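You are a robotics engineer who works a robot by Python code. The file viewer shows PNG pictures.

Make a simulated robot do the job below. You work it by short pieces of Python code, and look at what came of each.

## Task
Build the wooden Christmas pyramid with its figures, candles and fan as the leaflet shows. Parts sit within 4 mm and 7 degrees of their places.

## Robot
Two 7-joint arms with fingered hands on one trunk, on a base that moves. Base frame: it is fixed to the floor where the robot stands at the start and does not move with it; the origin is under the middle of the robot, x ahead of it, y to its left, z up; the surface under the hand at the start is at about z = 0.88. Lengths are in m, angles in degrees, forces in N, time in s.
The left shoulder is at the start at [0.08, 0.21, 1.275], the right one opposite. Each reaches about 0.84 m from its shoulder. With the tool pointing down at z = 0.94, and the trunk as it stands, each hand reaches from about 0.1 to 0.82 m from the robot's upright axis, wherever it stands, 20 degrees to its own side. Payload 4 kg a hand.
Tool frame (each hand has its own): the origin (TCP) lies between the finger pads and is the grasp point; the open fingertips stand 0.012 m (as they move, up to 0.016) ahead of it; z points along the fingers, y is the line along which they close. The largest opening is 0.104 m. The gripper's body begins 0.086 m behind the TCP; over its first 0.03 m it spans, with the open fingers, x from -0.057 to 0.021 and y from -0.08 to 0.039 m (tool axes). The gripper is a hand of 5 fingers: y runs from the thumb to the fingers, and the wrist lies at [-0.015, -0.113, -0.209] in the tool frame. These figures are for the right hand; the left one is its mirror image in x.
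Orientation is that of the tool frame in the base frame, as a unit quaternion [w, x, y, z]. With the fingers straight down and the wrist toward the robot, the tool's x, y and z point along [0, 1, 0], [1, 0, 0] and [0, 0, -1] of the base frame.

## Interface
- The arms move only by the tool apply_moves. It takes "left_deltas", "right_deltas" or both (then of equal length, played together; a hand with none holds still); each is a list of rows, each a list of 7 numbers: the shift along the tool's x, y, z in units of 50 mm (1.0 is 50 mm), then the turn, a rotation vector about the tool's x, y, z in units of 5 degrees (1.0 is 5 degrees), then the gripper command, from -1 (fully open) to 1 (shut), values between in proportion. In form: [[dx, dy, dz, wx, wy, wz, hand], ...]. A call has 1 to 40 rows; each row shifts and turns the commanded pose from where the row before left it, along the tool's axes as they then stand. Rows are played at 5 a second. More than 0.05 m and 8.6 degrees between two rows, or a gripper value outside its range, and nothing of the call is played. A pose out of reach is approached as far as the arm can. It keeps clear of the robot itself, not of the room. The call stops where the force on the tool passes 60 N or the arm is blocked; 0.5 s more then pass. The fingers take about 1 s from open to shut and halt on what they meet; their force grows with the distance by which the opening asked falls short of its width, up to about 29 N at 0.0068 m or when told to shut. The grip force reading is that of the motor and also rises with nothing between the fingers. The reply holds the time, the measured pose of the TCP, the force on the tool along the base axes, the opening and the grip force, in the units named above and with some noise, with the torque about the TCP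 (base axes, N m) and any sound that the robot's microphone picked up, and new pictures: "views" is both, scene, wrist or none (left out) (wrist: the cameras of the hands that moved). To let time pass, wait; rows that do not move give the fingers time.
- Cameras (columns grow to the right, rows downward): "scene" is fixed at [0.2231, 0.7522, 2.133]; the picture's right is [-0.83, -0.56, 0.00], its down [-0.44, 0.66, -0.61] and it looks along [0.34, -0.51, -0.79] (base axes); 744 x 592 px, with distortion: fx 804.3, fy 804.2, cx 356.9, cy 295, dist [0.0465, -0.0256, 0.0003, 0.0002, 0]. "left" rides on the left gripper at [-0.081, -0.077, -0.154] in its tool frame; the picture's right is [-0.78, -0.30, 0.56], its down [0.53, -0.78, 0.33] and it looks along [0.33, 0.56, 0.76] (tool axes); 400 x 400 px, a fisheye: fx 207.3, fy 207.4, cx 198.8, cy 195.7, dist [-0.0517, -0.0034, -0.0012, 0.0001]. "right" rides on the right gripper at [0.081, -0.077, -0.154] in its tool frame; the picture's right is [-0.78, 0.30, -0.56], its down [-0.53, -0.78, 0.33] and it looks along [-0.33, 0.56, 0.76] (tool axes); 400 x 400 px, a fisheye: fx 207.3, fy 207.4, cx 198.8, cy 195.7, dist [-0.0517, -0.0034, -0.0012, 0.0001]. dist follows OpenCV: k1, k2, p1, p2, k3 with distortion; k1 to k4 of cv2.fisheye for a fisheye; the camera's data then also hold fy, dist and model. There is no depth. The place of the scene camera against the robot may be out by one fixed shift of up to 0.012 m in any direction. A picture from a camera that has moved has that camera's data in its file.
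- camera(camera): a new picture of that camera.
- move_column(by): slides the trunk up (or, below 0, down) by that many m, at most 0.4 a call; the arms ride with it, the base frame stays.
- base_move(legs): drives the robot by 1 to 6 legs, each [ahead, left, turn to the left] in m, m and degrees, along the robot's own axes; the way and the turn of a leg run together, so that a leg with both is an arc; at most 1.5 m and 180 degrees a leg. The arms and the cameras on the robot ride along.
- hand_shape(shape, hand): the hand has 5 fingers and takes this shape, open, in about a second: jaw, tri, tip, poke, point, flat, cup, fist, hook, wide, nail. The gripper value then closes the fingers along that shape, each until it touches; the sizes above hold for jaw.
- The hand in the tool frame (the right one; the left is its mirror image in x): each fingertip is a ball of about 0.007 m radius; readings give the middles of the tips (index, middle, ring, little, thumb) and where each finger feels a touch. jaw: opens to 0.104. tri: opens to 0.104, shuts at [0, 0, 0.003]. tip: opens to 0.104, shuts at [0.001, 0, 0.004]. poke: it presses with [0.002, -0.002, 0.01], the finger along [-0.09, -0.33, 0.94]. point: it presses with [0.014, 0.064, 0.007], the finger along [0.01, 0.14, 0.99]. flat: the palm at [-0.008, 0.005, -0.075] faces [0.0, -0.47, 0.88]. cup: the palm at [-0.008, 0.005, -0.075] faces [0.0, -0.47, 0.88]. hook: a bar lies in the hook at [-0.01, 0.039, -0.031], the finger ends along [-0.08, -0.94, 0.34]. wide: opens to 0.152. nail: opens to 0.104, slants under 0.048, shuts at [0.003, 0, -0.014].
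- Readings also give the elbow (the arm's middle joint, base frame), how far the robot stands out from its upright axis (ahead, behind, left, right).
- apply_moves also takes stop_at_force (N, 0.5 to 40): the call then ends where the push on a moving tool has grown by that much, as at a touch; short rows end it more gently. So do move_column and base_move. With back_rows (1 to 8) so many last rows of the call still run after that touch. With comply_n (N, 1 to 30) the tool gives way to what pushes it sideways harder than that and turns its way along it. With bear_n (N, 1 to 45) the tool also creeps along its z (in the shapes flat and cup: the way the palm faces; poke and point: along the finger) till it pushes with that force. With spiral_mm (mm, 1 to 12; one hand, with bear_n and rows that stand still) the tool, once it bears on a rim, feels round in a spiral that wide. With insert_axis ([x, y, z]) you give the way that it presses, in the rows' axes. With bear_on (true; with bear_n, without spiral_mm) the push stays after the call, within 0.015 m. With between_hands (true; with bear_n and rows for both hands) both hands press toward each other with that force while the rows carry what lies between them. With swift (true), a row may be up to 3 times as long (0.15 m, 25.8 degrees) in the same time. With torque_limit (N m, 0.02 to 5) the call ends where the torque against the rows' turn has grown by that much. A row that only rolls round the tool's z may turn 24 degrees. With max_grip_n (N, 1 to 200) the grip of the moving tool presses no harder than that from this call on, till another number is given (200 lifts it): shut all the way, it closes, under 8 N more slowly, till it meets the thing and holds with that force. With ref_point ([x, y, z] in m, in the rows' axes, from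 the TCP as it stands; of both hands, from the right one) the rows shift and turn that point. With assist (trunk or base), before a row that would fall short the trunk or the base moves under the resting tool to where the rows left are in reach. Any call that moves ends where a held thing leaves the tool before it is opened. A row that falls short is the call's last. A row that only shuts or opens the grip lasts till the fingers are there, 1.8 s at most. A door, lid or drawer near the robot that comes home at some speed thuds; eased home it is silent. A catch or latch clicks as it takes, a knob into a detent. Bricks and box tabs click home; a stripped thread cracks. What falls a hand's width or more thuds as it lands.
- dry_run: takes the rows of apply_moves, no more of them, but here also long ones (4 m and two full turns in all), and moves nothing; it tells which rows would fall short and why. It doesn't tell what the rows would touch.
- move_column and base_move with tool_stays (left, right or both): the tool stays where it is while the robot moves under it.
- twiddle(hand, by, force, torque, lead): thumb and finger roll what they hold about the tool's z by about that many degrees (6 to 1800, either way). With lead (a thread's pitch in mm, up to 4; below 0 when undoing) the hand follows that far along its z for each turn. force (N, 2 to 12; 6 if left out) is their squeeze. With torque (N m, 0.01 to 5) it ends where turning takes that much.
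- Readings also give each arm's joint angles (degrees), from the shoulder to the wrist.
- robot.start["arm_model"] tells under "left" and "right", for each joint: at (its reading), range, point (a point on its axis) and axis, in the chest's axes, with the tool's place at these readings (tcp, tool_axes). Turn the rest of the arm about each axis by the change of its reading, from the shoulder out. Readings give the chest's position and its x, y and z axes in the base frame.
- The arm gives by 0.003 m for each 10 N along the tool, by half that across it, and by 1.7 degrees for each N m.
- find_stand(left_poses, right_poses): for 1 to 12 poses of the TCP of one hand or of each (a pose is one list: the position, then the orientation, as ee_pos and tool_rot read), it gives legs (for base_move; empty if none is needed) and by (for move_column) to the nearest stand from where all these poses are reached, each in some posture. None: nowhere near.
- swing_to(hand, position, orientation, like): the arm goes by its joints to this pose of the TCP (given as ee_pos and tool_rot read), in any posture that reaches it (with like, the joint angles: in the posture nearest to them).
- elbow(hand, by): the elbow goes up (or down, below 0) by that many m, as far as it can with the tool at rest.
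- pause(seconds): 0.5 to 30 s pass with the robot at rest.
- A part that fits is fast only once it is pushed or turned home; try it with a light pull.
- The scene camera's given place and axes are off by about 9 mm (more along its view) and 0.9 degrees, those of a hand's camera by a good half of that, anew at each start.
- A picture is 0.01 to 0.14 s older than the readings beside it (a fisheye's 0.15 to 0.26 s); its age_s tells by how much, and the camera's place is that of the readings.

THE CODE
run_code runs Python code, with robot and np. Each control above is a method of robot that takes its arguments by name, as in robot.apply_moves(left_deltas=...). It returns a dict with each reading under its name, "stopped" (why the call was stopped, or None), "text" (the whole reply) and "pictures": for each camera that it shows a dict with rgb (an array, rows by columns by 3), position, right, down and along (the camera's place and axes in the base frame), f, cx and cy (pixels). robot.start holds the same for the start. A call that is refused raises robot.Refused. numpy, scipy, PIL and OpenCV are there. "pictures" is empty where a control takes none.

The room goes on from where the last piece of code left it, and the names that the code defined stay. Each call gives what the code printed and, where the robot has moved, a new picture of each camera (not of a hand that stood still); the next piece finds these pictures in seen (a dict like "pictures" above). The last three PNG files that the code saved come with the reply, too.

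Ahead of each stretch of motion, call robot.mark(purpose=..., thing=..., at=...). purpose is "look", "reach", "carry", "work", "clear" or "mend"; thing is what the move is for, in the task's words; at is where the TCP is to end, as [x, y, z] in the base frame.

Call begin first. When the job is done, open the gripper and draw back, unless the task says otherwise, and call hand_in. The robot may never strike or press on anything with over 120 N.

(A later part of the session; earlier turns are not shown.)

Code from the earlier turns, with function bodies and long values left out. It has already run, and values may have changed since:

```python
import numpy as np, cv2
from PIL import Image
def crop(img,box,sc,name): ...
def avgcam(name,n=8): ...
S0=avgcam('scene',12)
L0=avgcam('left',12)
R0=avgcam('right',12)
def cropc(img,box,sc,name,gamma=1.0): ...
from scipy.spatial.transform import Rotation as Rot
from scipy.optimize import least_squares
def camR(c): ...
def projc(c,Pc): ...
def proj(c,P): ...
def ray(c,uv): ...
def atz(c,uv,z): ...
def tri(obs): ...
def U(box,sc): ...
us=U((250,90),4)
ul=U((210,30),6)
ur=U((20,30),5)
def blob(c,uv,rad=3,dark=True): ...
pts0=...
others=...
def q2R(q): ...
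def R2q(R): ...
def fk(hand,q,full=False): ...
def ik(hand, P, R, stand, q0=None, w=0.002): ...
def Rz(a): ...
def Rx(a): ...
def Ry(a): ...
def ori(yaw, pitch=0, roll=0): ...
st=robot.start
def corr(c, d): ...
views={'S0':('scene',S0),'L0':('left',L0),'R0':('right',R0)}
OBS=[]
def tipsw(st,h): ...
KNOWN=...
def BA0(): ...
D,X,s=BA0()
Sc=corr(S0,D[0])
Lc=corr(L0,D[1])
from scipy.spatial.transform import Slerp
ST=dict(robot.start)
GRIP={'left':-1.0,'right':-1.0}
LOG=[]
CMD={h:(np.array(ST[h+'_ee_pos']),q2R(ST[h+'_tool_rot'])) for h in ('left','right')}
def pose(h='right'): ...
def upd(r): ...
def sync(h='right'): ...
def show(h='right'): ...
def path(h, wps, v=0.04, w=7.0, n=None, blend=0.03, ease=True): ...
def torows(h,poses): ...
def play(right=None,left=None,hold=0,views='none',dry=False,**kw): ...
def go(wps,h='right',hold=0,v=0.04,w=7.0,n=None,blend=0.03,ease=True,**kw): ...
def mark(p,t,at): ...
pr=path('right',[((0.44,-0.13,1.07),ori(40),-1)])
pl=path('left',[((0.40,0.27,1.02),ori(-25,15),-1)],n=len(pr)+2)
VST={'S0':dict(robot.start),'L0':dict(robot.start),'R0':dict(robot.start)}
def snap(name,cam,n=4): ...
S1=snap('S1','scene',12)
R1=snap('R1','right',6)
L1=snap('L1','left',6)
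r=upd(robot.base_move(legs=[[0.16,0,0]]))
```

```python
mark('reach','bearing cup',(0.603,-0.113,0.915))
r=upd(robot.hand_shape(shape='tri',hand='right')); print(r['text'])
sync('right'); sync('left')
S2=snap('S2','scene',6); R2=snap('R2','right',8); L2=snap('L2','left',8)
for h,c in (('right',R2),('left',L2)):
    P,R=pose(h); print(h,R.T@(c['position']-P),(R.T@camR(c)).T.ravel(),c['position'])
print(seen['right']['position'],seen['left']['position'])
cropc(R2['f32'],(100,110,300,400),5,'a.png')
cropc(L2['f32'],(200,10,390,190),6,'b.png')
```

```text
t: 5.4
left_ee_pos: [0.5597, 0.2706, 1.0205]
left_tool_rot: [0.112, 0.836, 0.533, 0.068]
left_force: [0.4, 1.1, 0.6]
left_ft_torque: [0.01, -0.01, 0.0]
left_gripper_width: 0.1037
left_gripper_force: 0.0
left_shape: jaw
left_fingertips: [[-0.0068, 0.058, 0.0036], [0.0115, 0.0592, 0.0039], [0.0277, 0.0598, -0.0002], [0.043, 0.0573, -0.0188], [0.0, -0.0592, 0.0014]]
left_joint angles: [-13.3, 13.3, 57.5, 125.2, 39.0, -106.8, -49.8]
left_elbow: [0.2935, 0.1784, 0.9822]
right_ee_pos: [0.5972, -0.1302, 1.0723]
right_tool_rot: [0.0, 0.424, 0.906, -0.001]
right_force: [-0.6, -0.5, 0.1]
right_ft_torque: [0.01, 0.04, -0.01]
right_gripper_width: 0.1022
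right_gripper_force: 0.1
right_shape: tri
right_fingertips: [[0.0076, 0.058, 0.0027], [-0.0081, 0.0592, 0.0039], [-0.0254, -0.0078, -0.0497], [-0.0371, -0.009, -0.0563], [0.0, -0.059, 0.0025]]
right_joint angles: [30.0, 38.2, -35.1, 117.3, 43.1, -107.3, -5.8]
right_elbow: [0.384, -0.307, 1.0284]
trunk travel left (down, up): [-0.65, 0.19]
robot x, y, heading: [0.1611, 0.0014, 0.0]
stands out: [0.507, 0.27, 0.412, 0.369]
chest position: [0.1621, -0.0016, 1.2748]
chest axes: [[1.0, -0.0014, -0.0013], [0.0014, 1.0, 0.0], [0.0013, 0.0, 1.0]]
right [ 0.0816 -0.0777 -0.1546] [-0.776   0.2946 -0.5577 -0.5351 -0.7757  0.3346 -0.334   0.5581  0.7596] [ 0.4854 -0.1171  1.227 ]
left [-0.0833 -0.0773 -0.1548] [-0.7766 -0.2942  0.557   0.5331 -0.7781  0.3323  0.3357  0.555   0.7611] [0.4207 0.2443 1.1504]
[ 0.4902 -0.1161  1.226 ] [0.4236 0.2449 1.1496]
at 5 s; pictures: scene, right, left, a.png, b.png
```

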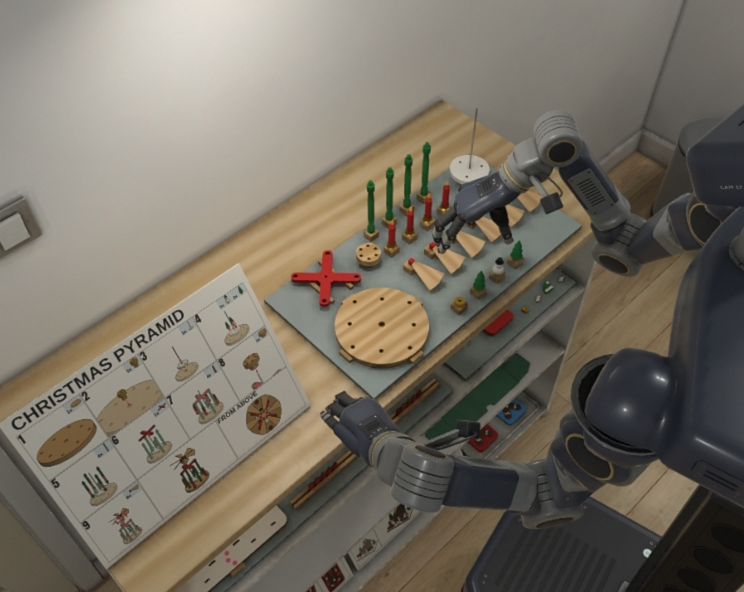

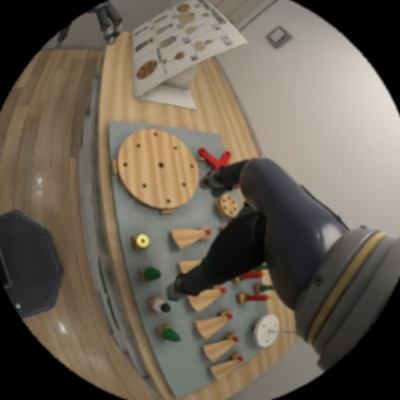

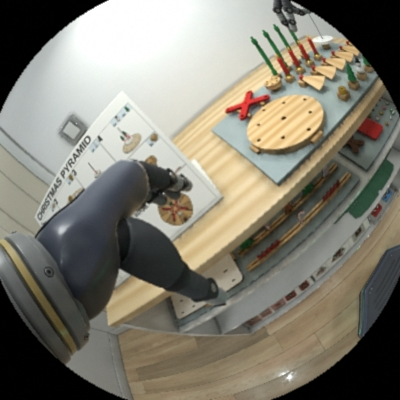

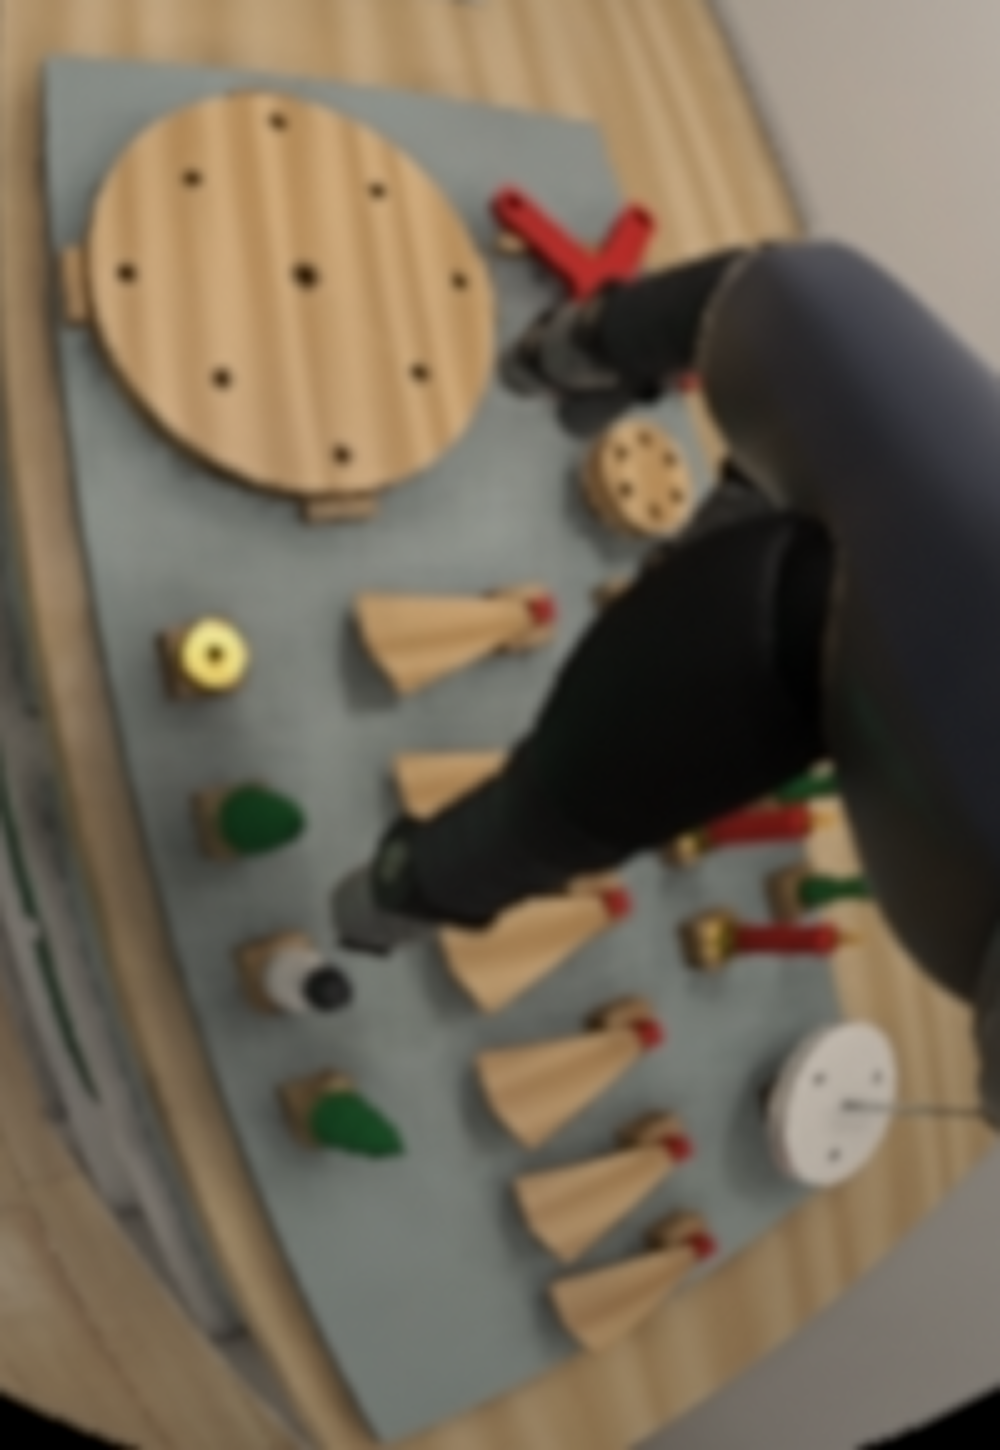

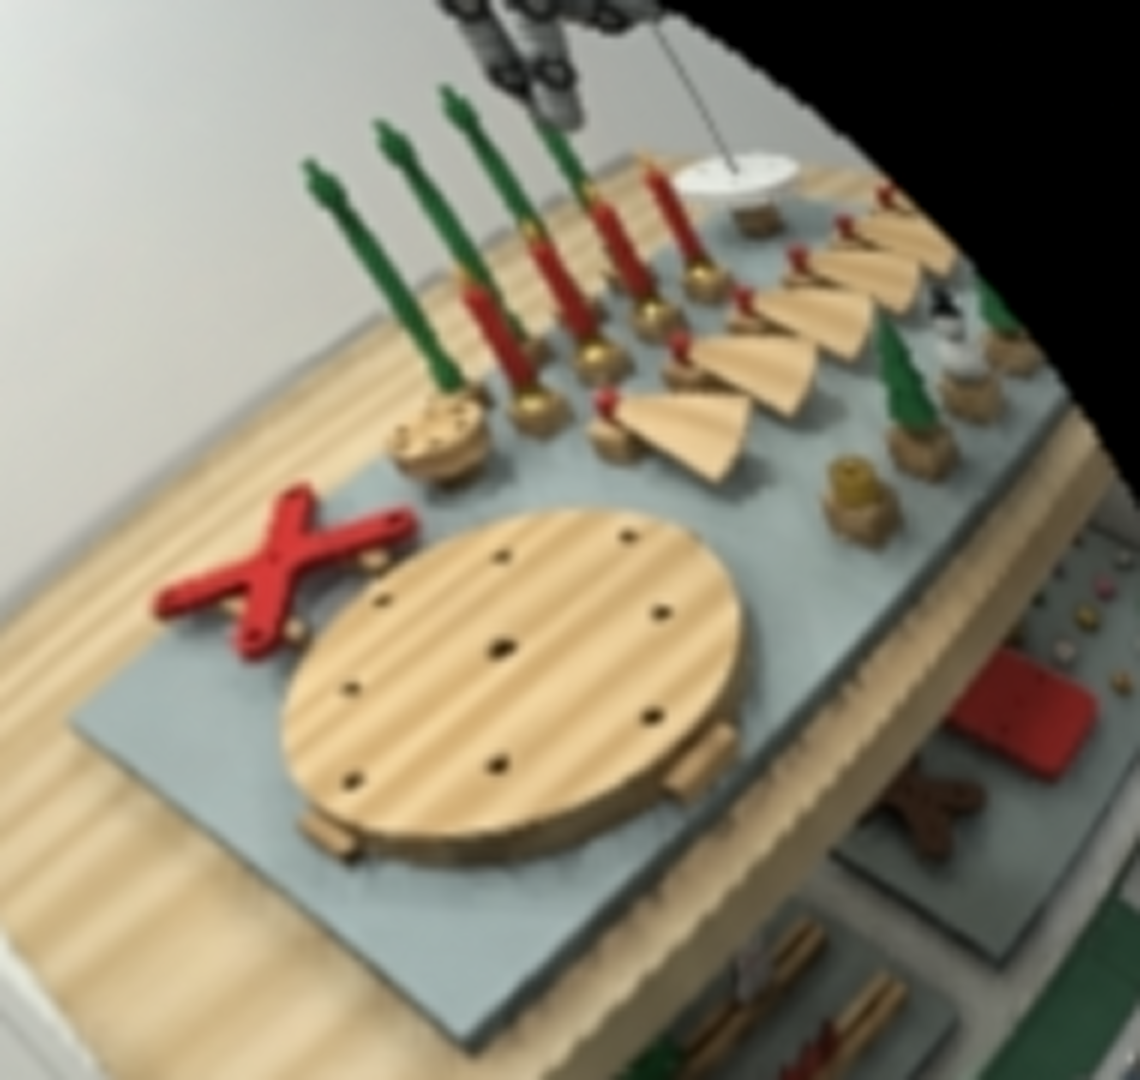

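```python
CI={'scene':0,'left':1,'right':2}
def cam(n): h,c=views[n]; q=corr(c,D[CI[h]]); return corr(q,DV[n]) if n in DV else q
DV={}
def overlay(n,P,box,sc,name,gamma=0.85,labels=None,c=None,lines=None,extra=None):
    c=cam(n) if c is None else c
    x0,y0,x1,y1=box; a=cv2.resize(c['f32'][y0:y1,x0:x1].astype(np.float32),None,fx=sc,fy=sc,interpolation=cv2.INTER_CUBIC)
    a=(255*(np.clip(a,0,255)/255)**gamma).astype(np.uint8).copy()
    T=lambda uv:(uv-np.array([x0,y0])+.5)*sc-.5
    if len(P):
        for i,u in enumerate(T(proj(c,P))):
            cv2.drawMarker(a,(int(round(u[0])),int(round(u[1]))),(0,255,255),cv2.MARKER_CROSS,9,1)
            if labels: cv2.putText(a,labels[i],(int(u[0])+5,int(u[1])-5),0,0.45,(0,0,255),1)
    for L in lines or []:
        cv2.polylines(a,[np.round(T(proj(c,L))*16).astype(np.int32)],False,(0,255,255),1,cv2.LINE_AA,4)
    for u in extra or []:
        u=T(np.array(u)); cv2.circle(a,(int(round(u[0])),int(round(u[1]))),4,(255,0,255),1)
    if name: Image.fromarray(a).save(name)
    return a
plate=list(pts0.keys())
def addplate(n,keys=None,rad=2.8,shift=(0,0),sig=0.15):
    c=cam(n); global OBS
    OBS=[o for o in OBS if not(o[0]==n and o[1] in (keys or plate))]
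    for k in keys or plate:
        p=proj(c,X[k])[0]; u=blob(c,p+shift,rad*(1.3 if k=='bc' else 1)); OBS.append((n,k,u,sig)); print(k,(u-p).round(1),end='; ')
    print()
addplate('R2'); addplate('L2'); addplate('S1',rad=3.2)
ks=list(X.keys())
overlay('R1',[X[k] for k in ks],(170,110,310,350),6,'a.png',labels=ks)
overlay('L1',[X[k] for k in ks],(180,20,340,150),7,'b.png',labels=ks)
overlay('R2',[X[k] for k in ks],(100,110,300,400),5,'c.png',labels=ks)
```

```text
bc [-1.  -0.4]; c_far [-0.7 -0.2]; p_fl [-0.8 -0.3]; c_left [-0.7 -0.5]; p_nl [-1.2 -0.4]; c_near [-1.2 -0.4]; p_nr [-1.1 -0.3]; c_right [-1. -0.]; p_fr [-0.8 -0.2]; 
bc [0.5 0.4]; c_far [0.5 0.2]; p_fl [0.5 0.5]; c_left [0.4 0.3]; p_nl [0.7 0.4]; c_near [0.6 0.4]; p_nr [0.4 0.3]; c_right [0.3 0.3]; p_fr [0.4 0.2]; 
bc [0.1 0. ]; c_far [0. 0.]; p_fl [-0. -0.]; c_left [0.1 0.1]; p_nl [-0.1 -0.1]; c_near [-0.  0.]; p_nr [-0.1 -0. ]; c_right [ 0. -0.]; p_fr [0.2 0.1];
at 5 s; pictures: a.png, b.png, c.png
```

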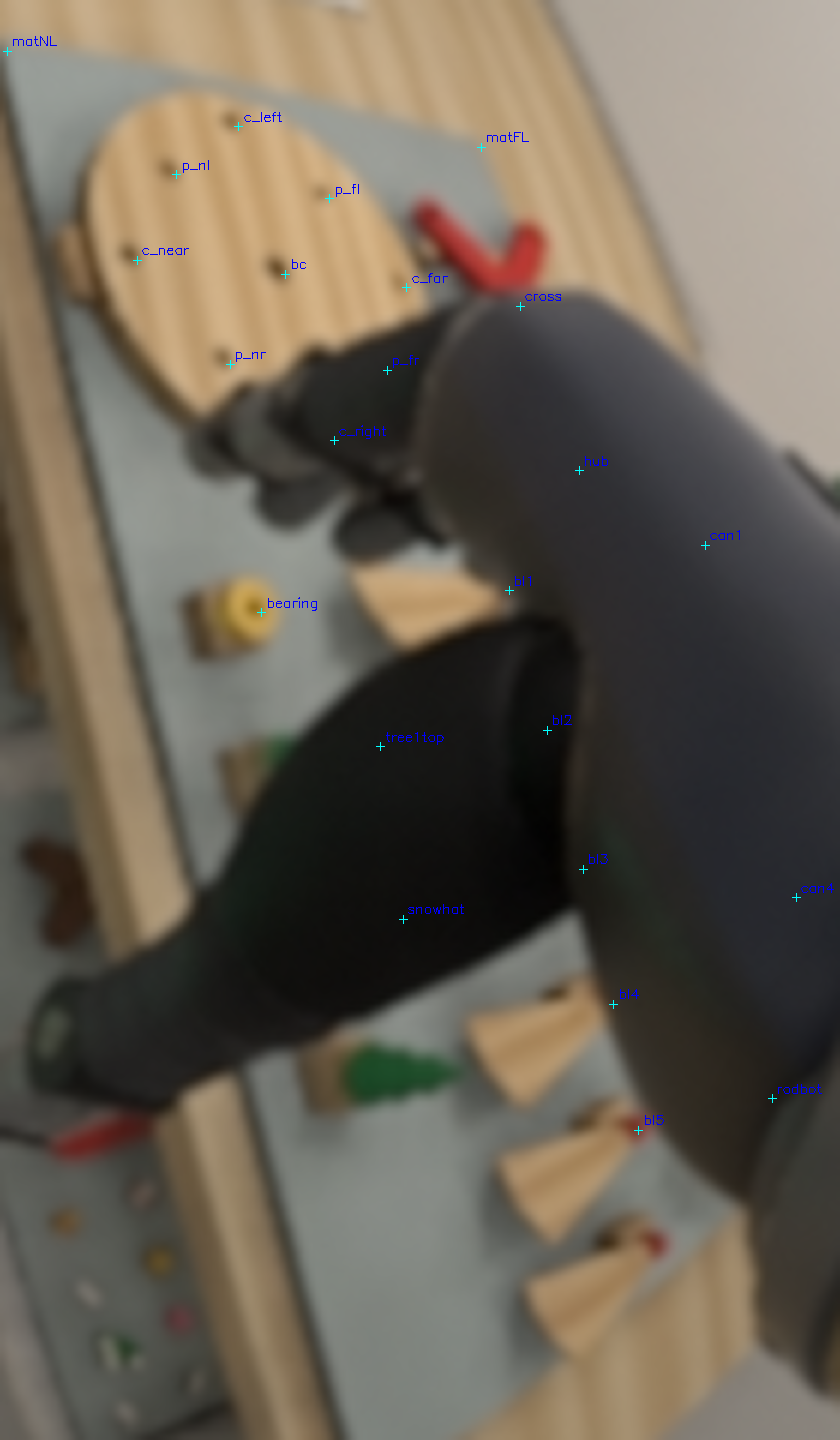

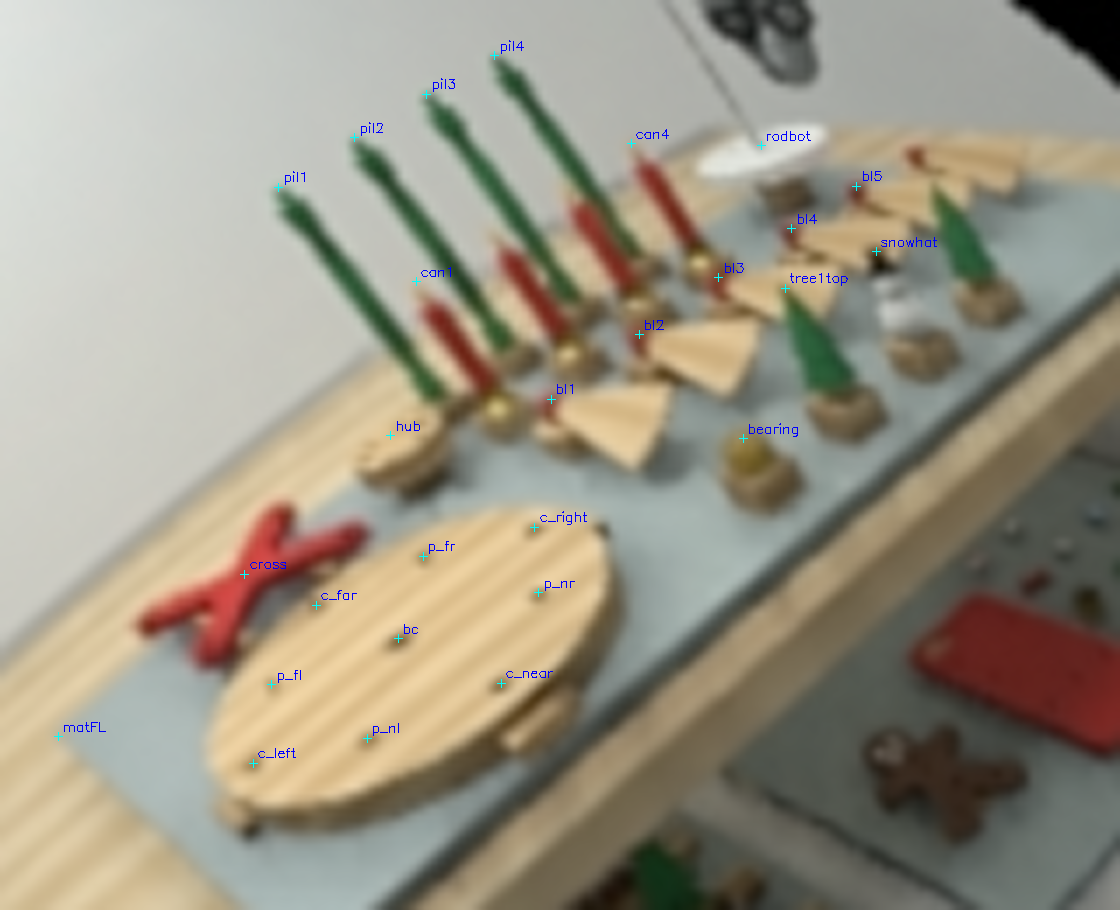

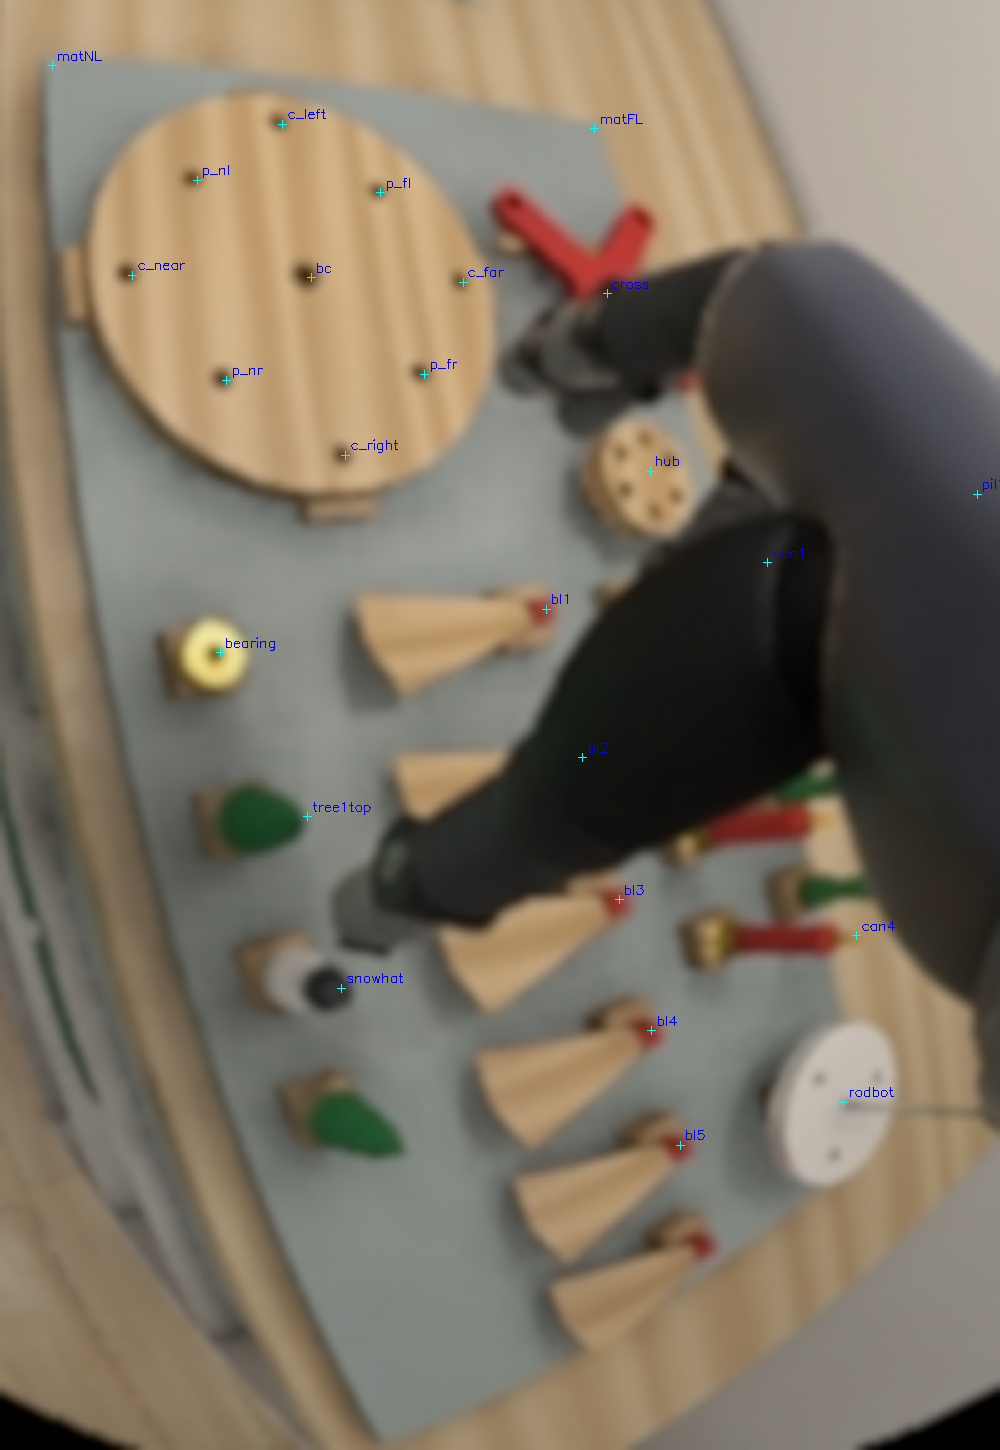

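```python
def addobs(n,k,u,sig=0.2,rad=None):
    global OBS
    OBS=[o for o in OBS if not(o[0]==n and o[1]==k)]
    if rad: u=blob(views[n][1],u,rad)
    OBS.append((n,k,np.array(u,float),sig)); return u
addplate('R1',keys=['bc','c_left','p_nl','p_fl','c_near'],shift=(-1.3,-1),sig=0.25)
addplate('L1',keys=['bc','p_nl','p_nr','p_fl'],shift=(0.3,0.5),sig=0.3,rad=2.4)
u2=U((100,110),5); l2=U((200,10),6); s1=U((390,180),8); r1=U((170,110),6)
addobs('R2','bearing',u2(215,654),0.15,2.6); addobs('R0','bearing',ur(255,533),0.2,2.2); addobs('L0','bearing',ul(837,868),0.2,2.2); addobs('S1','bearing',s1(559,966),0.2,2.4); addobs('R1','bearing',r1(254,607),0.3,2.0)
# hub holes
hubS=[(471,623),(502,634),(504,661),(475,674),(445,662),(443,637)]
hubL=[(509,444),(538,463),(527,494),(489,502),(461,482),(472,454)]
zz=0.922
for i,(a,b) in enumerate(zip(hubS,hubL)):
    ua=addobs('S1','h%d'%i,us(*a),0.2,2.3); ub=addobs('L0','h%d'%i,ul(*b),0.25,2.0)
    X['h%d'%i]=tri([(cam('S1'),ua),(cam('L0'),ub)])[0]; print(X['h%d'%i],proj(cam('R2'),X['h%d'%i]))
for uu in [(645,437),(669,458),(677,496),(656,512),(626,490),(621,453)]:
    u=blob(R2,u2(*uu),2.2); k=min(range(6),key=lambda i:np.linalg.norm(proj(cam('R2'),X['h%d'%i])[0]-u-[1,0])); addobs('R2','h%d'%k,u,0.2); print(k,u)
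for i,(a,b) in enumerate(zip([(840,288),(926,303),(867,346)],[(878,1077),(834,1155),(819,1078)])):
    ua=addobs('S1','t%d'%i,us(*a),0.15,2.6); ub=addobs('R2','t%d'%i,u2(*b),0.2,2.4); print(tri([(cam('S1'),ua),(cam('R2'),ub)]))
addobs('R2','matNL',u2(47,60),0.5); addobs('R2','matFL',u2(597,123),0.5); addobs('L2','matNL',l2(467,1040),0.5); addobs('L2','matFL',l2(71,719),0.5)
addobs('R2','matNR',u2(385,1443),0.5); addobs('S1','matNR',us(1325,541),0.5)
addobs('R2','tree1top',u2(304,820),0.7); addobs('S1','tree1top',s1(731,728),0.6); addobs('L2','tree1top',l2(882,315),0.6)
addobs('R2','tree2top',u2(402,1150),0.6); addobs('S1','tree2top',s1(1037,485),0.6); addobs('R1','tree2top',r1(460,1074),0.6);addobs('R0','tree2top',ur(545,770),0.7)
OBS=[o for o in OBS if o[1] not in('snowhat','hub') and not(o[0]=='S0' and o[1] in plate)]
def BA(pose_noise=(0.0003,0.0007),verbose=True):
    global D,X,DV
    names=sorted(set(o[1] for o in OBS)); idx={k:i for i,k in enumerate(names)}
    X0=[X[k] if k in X else tri([(cam(n),u) for n,k2,u,s in OBS if k2==k])[0] for k in names]
    vn=sorted(set(o[0] for o in OBS)|set(o[0] for o in KNOWN)); hv=[n for n in vn if views[n][0]!='scene']
    G={n:(np.array([idx[o[1]] for o in OBS if o[0]==n],int),np.array([o[2] for o in OBS if o[0]==n]).reshape(-1,2),np.array([o[3] for o in OBS if o[0]==n])) for n in vn}
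    groups=[(plate,1e-4),(['h%d'%i for i in range(6)],1e-4),(['t0','t1','t2'],3e-4),(['pil1','pil2','pil3','pil4'],3e-4),(['bl%d'%i for i in range(1,6)],3e-4),(['matFL','matNL','matNR'],2e-4),(['tree1top','tree2top'],3e-4)]
    nv=len(hv)*6
    def f(x,rep=False):
        Dd=x[:18].reshape(3,6); dv=x[18:18+nv].reshape(-1,6); P=x[18+nv:].reshape(-1,3); r=[]; C={}
        for n in vn:
            h,c=views[n]; c=corr(c,Dd[CI[h]])
            if n in hv: c=corr(c,dv[hv.index(n)])
            C[n]=c; i,u,s=G[n]
            if len(i):
                e=proj(c,P[i])-u; r.append((e/s[:,None]).ravel())
                if rep: print(n,len(i),'rms px',np.sqrt((e[s<0.31]**2).mean()).round(2) if (s<0.31).any() else '', 'dv',(dv[hv.index(n)]*1000).round(1) if n in hv else '')
        r+=[(proj(C[n],Q)[0]-u)/s for n,Q,u,s in KNOWN]
        r+=[Dd[0,:3]/0.009,Dd[0,3:]/0.009,Dd[1,:3]/0.003,Dd[1,3:]/0.005,Dd[2,:3]/0.003,Dd[2,3:]/0.005,(dv[:,:3]/pose_noise[0]).ravel(),(dv[:,3:]/pose_noise[1]).ravel()]
        for ks,s in groups:
            z=P[[idx[k] for k in ks],2]; r.append((z-z.mean())/s)
        for k,ax,val,s in FIX: r.append([(P[idx[k],ax]-val)/s])
        return np.concatenate(r)
    x0=np.r_[D.ravel(),np.zeros(nv),np.ravel(X0)]
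    s=least_squares(f,x0,loss='soft_l1',f_scale=1.5,x_scale=0.001)
    D=s.x[:18].reshape(3,6); DV=dict(zip(hv,s.x[18:18+nv].reshape(-1,6))); X.update(zip(names,s.x[18+nv:].reshape(-1,3)))
    cov=np.linalg.inv(s.jac.T@s.jac); sd=np.sqrt(np.diag(cov))
    if verbose: f(s.x,True); print('cost',s.cost,len(s.fun)); print('D',(D*1000).round(1)); print('sd',(sd[:18].reshape(3,6)*1000).round(1)); print('bc sd',sd[18+nv+3*idx['bc']:][:3]*1000)
FIX=[]
BA()
for k in X: print(k,X[k])
```

```text
bc [-1.4 -0.9]; c_left [-1.1 -0.9]; p_nl [-1.5 -0.8]; p_fl [-1.5 -0.8]; c_near [-1.2 -1. ]; 
bc [0.2 0.4]; p_nl [0.3 0.4]; p_nr [0.3 0.4]; p_fl [0.2 0.4]; 
[ 0.824  -0.1308  0.9191] [[234.9794 209.1933]]
[ 0.8075 -0.133   0.9195] [[230.9025 212.3404]]
[ 0.7964 -0.1189  0.9199] [[225.1007 207.9188]]
[ 0.8034 -0.1034  0.9197] [[224.1174 200.4233]]
[ 0.8208 -0.1016  0.9198] [[228.8453 197.5209]]
[ 0.8303 -0.1146  0.9196] [[233.8348 201.7323]]
4 [228.7057 197.335 ]
5 [233.127  201.3583]
0 [234.4943 208.7576]
1 [230.683  211.9991]
2 [223.8117 207.7546]
3 [223.4504 200.0333]
(array([ 0.7851, -0.4327,  0.9304]), [array([ 0.3, -0.4]), array([-0.3, -0.2])])
(array([ 0.7406, -0.4468,  0.9304]), [array([ 0.3, -0.4]), array([-0.2, -0.2])])
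(array([ 0.7516, -0.402 ,  0.9291]), [array([ 0.2, -0.4]), array([-0.3, -0.2])])
L0 31 rms px 0.07 dv [ 0.3  0.  -0.  -0.3  0.6 -0. ]
L1 4 rms px 0.06 dv [ 0.  -0.1 -0.   0.3  0.1 -0. ]
L2 12 rms px 0.06 dv [-0.2  0.1  0.1 -0.1 -0.5  0. ]
R0 28 rms px 0.13 dv [-0.   0.  -0.2  0.3 -0.3 -0.1]
R1 7 rms px 0.18 dv [ 0.2  0.3 -0.  -0.8  0.8  0.2]
R2 24 rms px 0.13 dv [-0.2 -0.3  0.2  0.5 -0.4 -0. ]
S0 16 rms px  dv 
S1 22 rms px 0.09 dv 
cost 47.196627009210324 380
D [[ -5.2   2.3   0.2   4.7 -11.9   9.7]
 [  3.6   0.1   3.6  -5.8   7.5  -1.3]
 [  1.7   4.7  -2.4   3.   -5.3   6.8]]
sd [[4.2 4.1 3.6 2.7 2.9 2. ]
 [1.9 1.2 1.6 2.2 2.6 2. ]
 [1.4 1.5 1.6 2.  2.1 1.8]]
bc sd [0.8454 1.1999 1.8296]
bc [0.7002 0.0063 0.9028]
bearing [ 0.6023 -0.1161  0.9127]
bl1 [ 0.7315 -0.15    0.9137]
bl2 [ 0.7175 -0.2086  0.9137]
bl3 [ 0.7045 -0.2672  0.9138]
bl4 [ 0.6908 -0.3258  0.9137]
bl5 [ 0.6773 -0.384   0.9138]
c_far [ 0.7724 -0.01    0.9028]
c_left [0.7171 0.079  0.9028]
c_near [0.6277 0.0225 0.9028]
c_right [ 0.6833 -0.0661  0.9028]
can1 [ 0.7895 -0.1693  0.9764]
can4 [ 0.7554 -0.3218  0.9756]
cross [ 0.8551 -0.0308  0.9021]
hub [ 0.8113 -0.1149  0.9228]
matFL [0.9316 0.0719 0.8836]
matNL [0.6304 0.1383 0.8836]
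p_fl [0.7509 0.0387 0.9028]
p_fr [ 0.7327 -0.0446  0.9028]
p_nl [0.6676 0.0575 0.9028]
p_nr [ 0.6488 -0.0258  0.9028]
pil1 [ 0.8486 -0.1817  1.0419]
pil2 [ 0.8371 -0.2327  1.0419]
pil3 [ 0.8261 -0.284   1.0419]
pil4 [ 0.8145 -0.3347  1.0419]
rodbot [ 0.7559 -0.4279  0.9298]
rodtop [ 0.7589 -0.4293  1.088 ]
snowhat [ 0.5791 -0.2206  0.9457]
tree1top [ 0.59   -0.1701  0.9535]
h0 [ 0.8233 -0.133   0.9165]
h1 [ 0.8072 -0.1355  0.9165]
h2 [ 0.7958 -0.1214  0.9165]
h3 [ 0.8029 -0.1057  0.9165]
h4 [ 0.8208 -0.1043  0.9165]
h5 [ 0.8298 -0.117   0.9165]
matNR [ 0.4984 -0.4486  0.8836]
t0 [ 0.7838 -0.4345  0.9287]
t1 [ 0.7393 -0.4487  0.9288]
t2 [ 0.7496 -0.4027  0.9287]
tree2top [ 0.566  -0.2774  0.9536]
at 5 s; pictures: none, as the robot has not moved
```

```python
MS={'right':[],'left':[]}
for n,(h,c) in views.items():
    if h!='scene':
        st_=VST[n]; R=q2R(st_[h+'_tool_rot']); m=np.diag([1 if h=='right' else -1,1,1])
        Rm=m@R.T@camR(c)@np.diag([1 if h=='right' else -1,1,1])
        MS['right'].append((m@R.T@(c['position']-np.array(st_[h+'_ee_pos'])),Rm))
MP=np.mean([a for a,b in MS['right']],0); MR=Rot.from_matrix([b for a,b in MS['right']]).mean().as_matrix(); print(MP,MR.T)
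MP=np.array([0.0814,-0.0773,-0.1545])
def mount(h):
    m=np.diag([1 if h=='right' else -1,1,1]); return m@MP,m@MR@m
def campose(c,h='right'):
    mp,mr=mount(h); R=camR(c)@mr.T; return c['position']-R@mp,R
def fine(h='right',c=None):
    c=robot.camera(camera=h)['pictures'][h] if c is None else c
    P,R=campose(c,h); e=(P-CMD[h][0])*1000; er=np.degrees(Rot.from_matrix(R@CMD[h][1].T).as_rotvec())
    print('fine',h,P,'vs cmd mm',e.round(1),'deg',er.round(2)); CMD[h]=(P,R); return P,R
def gw(w): return float(np.clip(1-2*w/0.104,-1,1))
fine('right'); fine('left')
mark('reach','bearing cup',(0.6023,-0.1161,0.95))
go([((0.6023,-0.1161,0.95),ori(5),gw(0.042))],hold=1)
R3=snap('R3','right',6); fine(c=R3); print(ST['right_fingertips'])
def circ(c,r,z=None,n=48,R=np.eye(3)):
    a=np.linspace(0,2*np.pi,n+1); c=np.array(c,float).copy()
    if z is not None: c[2]=z
    return c+np.stack([r*np.cos(a),r*np.sin(a),0*a],1)@R.T
def tipsW(h='right'):
    P,R=CMD[h]; return np.array(ST[h+'_fingertips'])@R.T+P
b=X['bearing']
overlay('R3',list(tipsW()[[0,1,4]])+[b],(120,160,260,310),8,'a.png',lines=[circ(b,0.01),circ(b,0.01,b[2]-0.01)])
```

```text
[ 0.0818 -0.0773 -0.1549] [[-0.7763  0.296  -0.5566]
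 [-0.5347 -0.7769  0.3326]
 [-0.3339  0.5558  0.7613]]
fine right [ 0.5972 -0.1301  1.0727] vs cmd mm [-0.   0.1  0.4] deg [ 0.09 -0.14  0.02]
fine left [0.5587 0.2692 1.0208] vs cmd mm [-1.  -1.4  0.3] deg [0.   0.   0.14]
t 7.5 right P [ 0.6022 -0.1156  0.9468] err mm [-0.1  0.5 -3.2] rot err [-0.09  0.24  0.35] F [0.0, 0.6, 0.4] T [0.0, 0.03, 0.0] w 0.0374 gf 0.0 stopped None
fine right [ 0.6019 -0.1148  0.9477] vs cmd mm [-0.4  1.3 -2.3] deg [-0.14  0.13  0.31]
[[0.0077, 0.0236, 0.0031], [-0.0084, 0.0247, 0.0028], [-0.025, -0.0073, -0.056], [-0.0368, -0.0077, -0.0621], [-0.0005, -0.022, 0.0021]]
at 7 s; pictures: scene, right, a.png
```

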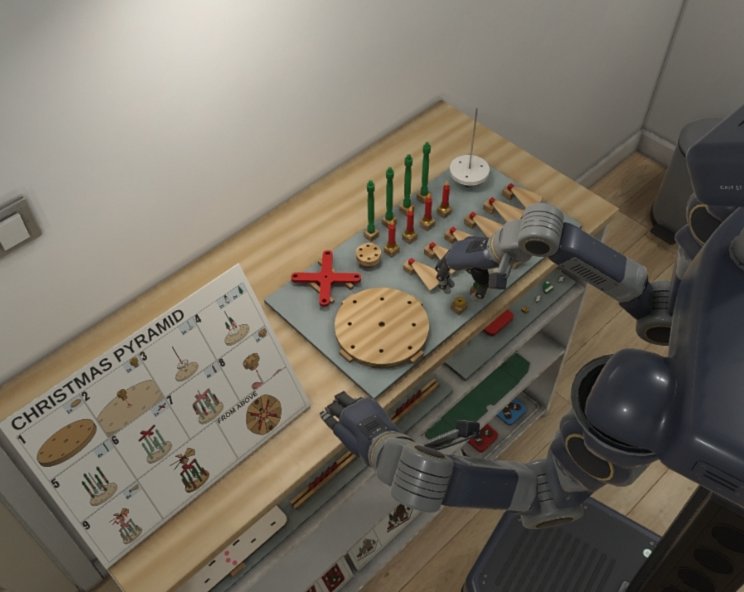

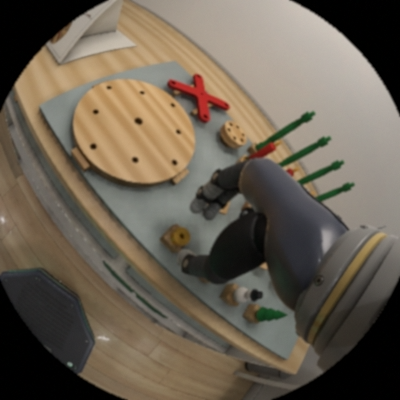

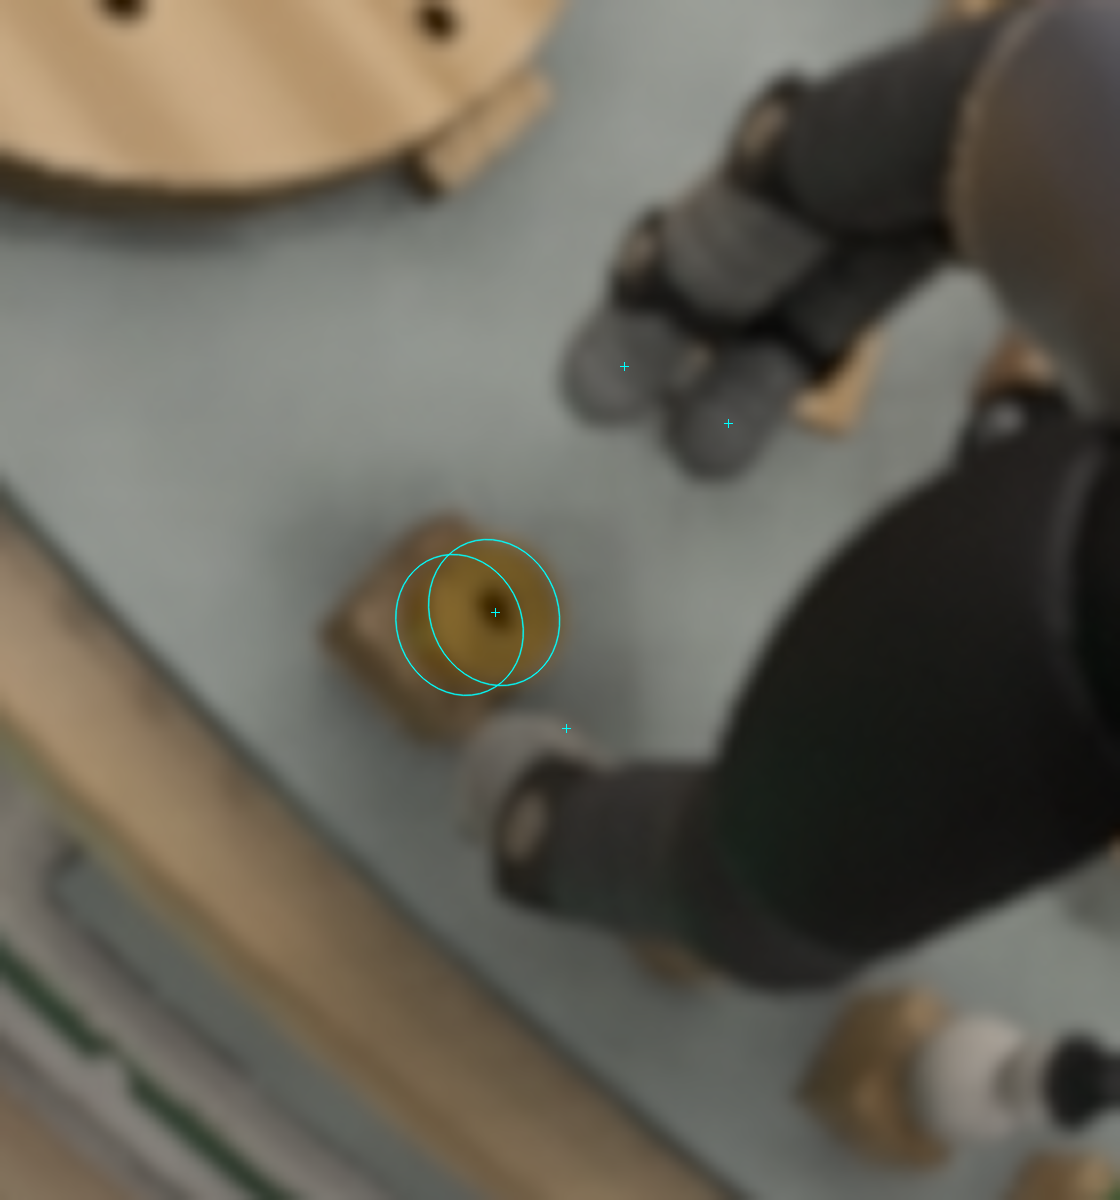

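```python
R3b=avgcam('right',6); print(R3b['position'],R3['position'],R3b['age_s'], np.abs(R3b['f32']-R3['f32']).max())
print(ST['text'])
views['R3']=('right',R3b)
addplate('R3',rad=3.8)
addobs('R3','bearing',U((120,160),8)(493,608),0.15,3.5)
for i in range(6): 
    p=proj(cam('R3'),X['h%d'%i])[0]; print((addobs('R3','h%d'%i,p,0.25,2.2)-p).round(1),end='')
BA(); print(X['bearing'],X['bc'])
overlay('R3',list(tipsW()[[0,1,4]])+[b],(120,160,260,310),8,'a.png',gamma=0.55)
```

```text
[ 0.5178 -0.0405  1.1022] [ 0.5178 -0.0405  1.1022] 0.222 2.3333435
t: 7.5
left_ee_pos: [0.5601, 0.2707, 1.0202]
left_tool_rot: [0.112, 0.836, 0.533, 0.068]
left_force: [-1.2, 0.5, -0.4]
left_ft_torque: [0.0, 0.03, 0.02]
left_gripper_width: 0.1037
left_gripper_force: 0.2
left_shape: jaw
left_fingertips: [[-0.0068, 0.058, 0.0036], [0.0115, 0.0592, 0.0039], [0.0277, 0.0598, -0.0002], [0.043, 0.0573, -0.0188], [0.0, -0.0592, 0.0014]]
left_joint angles: [-13.3, 13.4, 57.4, 125.1, 38.9, -106.7, -49.9]
left_elbow: [0.2935, 0.1784, 0.9822]
right_ee_pos: [0.6022, -0.1156, 0.9468]
right_tool_rot: [-0.001, 0.673, 0.739, -0.002]
right_force: [0.0, 0.6, 0.4]
right_ft_torque: [0.0, 0.03, 0.0]
right_gripper_width: 0.0374
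right_gripper_force: 0.0
right_shape: tri
right_fingertips: [[0.0077, 0.0236, 0.0031], [-0.0084, 0.0247, 0.0028], [-0.025, -0.0073, -0.056], [-0.0368, -0.0077, -0.0621], [-0.0005, -0.022, 0.0021]]
right_joint angles: [27.0, 10.6, -46.9, 116.0, -2.2, -87.7, 15.9]
right_elbow: [0.2692, -0.2409, 0.976]
right joints allow a turn about the tool's z of: [50.0, -220.0]
trunk travel left (down, up): [-0.65, 0.19]
robot x, y, heading: [0.1611, 0.0014, 0.0]
stands out: [0.505, 0.27, 0.412, 0.301]
chest position: [0.1626, -0.0013, 1.2747]
chest axes: [[1.0, -0.0014, -0.0017], [0.0014, 1.0, -0.0002], [0.0017, 0.0002, 1.0]]
bc [0.3 0.1]; c_far [ 0.2 -0.1]; p_fl [0.4 0.2]; c_left [0.4 0.2]; p_nl [0.7 0.1]; c_near [0.6 0. ]; p_nr [ 0.6 -0.1]; c_right [0.4 0. ]; p_fr [0.4 0.1]; 
[0.1 0.2][ 0.1 -0.4][-0.  0.][ 0.1 -0.1][ 0.2 -0.1][0.2 0.2]L0 31 rms px 0.08 dv [ 0.3  0.  -0.1 -0.2  0.8  0. ]
L1 4 rms px 0.05 dv [-0.  -0.1 -0.   0.2  0.  -0. ]
L2 12 rms px 0.07 dv [-0.3  0.   0.1 -0.1 -0.6  0. ]
R0 28 rms px 0.14 dv [ 0.1  0.  -0.1  0.2 -0.  -0. ]
R1 7 rms px 0.18 dv [ 0.2  0.3 -0.  -0.7  0.6  0.2]
R2 24 rms px 0.13 dv [-0.2 -0.3  0.4  0.5 -0.4 -0.1]
R3 16 rms px 0.08 dv [-0.   0.  -0.2  0.  -0.2 -0. ]
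S0 16 rms px  dv 
S1 22 rms px 0.09 dv 
cost 51.673506995886214 418
D [[ -5.9   3.    0.8   5.4 -11.3  10.5]
 [  4.    0.    4.1  -5.    8.1  -0.9]
 [  1.6   5.3  -2.4   2.1  -4.8   7.6]]
sd [[4.  3.7 3.5 2.5 2.7 1.8]
 [1.8 1.2 1.6 2.1 2.6 1.9]
 [1.1 1.1 1.5 1.6 1.4 1.5]]
bc sd [0.6923 0.922  1.7493]
[ 0.6024 -0.1168  0.9118] [0.7004 0.0055 0.9022]
at 7 s; pictures: a.png
```

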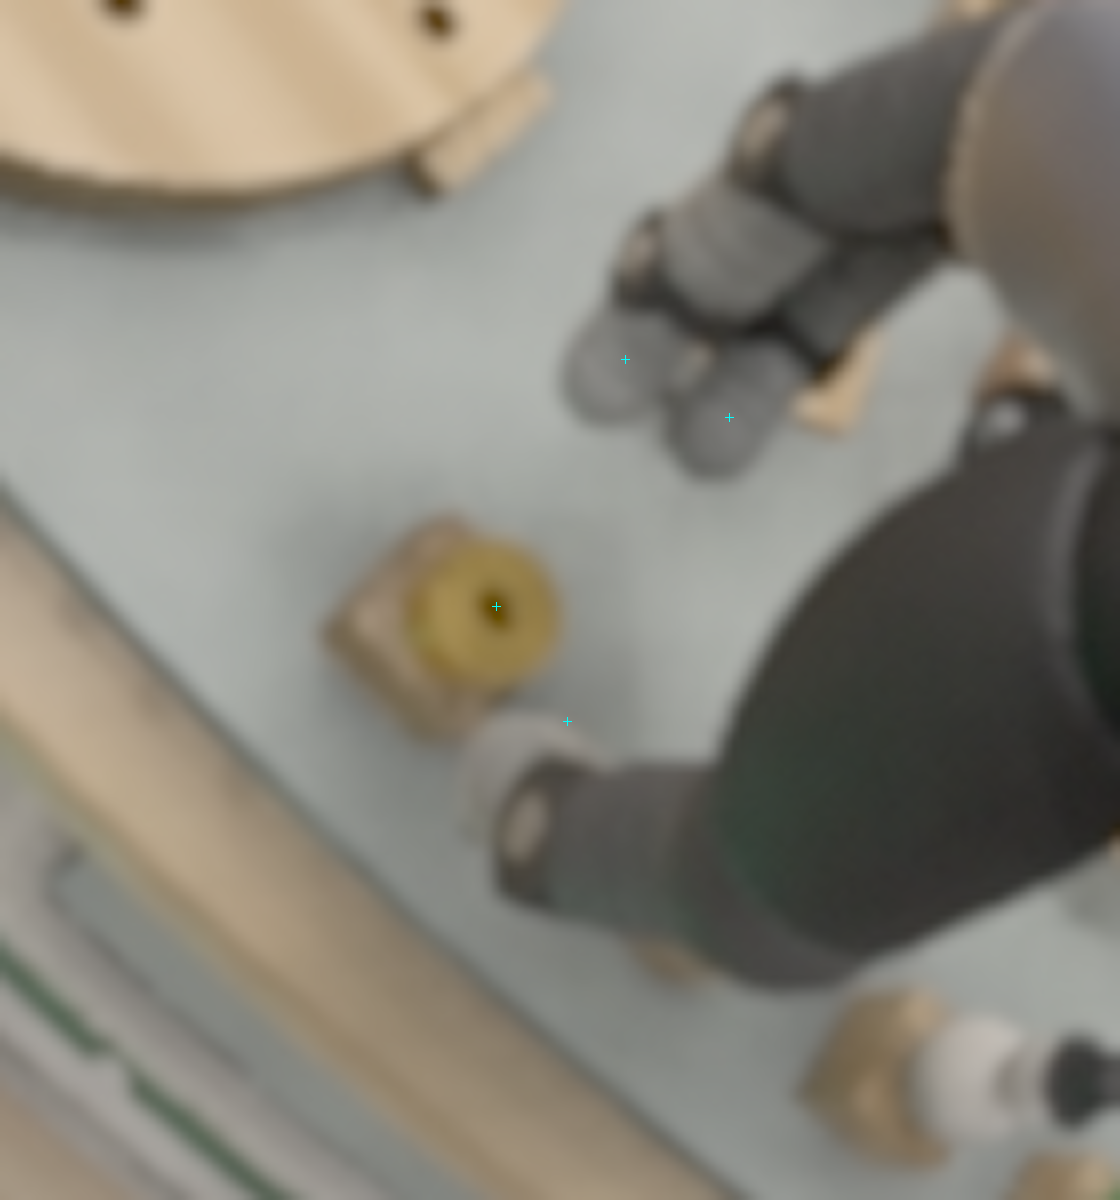

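```python
b=X['bearing'].copy()
mark('reach','bearing cup',(b[0],b[1],0.913))
go([((b[0],b[1],0.9135),ori(5),None)],v=0.015,hold=2)
R4=snap('R4','right',4); fine(c=R4); print(ST['right_fingertips'])
overlay('R4',list(tipsW()[[0,1,4]])+[b],(140,160,260,300),8,'a.png',gamma=0.55)
```

```text
t 9.0 right P [ 0.6047 -0.1175  0.9142] err mm [ 2.3 -0.7  0.7] rot err [-0.17  0.15 -0.22] F [0.3, 1.4, -0.5] T [0.01, 0.0, 0.0] w 0.039 gf 0.1 stopped None
fine right [ 0.6036 -0.1182  0.9139] vs cmd mm [ 1.2 -1.5  0.4] deg [-0.16  0.27 -0.22]
[[0.0084, 0.0274, 0.0046], [-0.009, 0.028, 0.0038], [-0.0251, -0.0069, -0.0552], [-0.0362, -0.0086, -0.0615], [0.0002, -0.0281, 0.0029]]
at 9 s; pictures: scene, right, a.png
```

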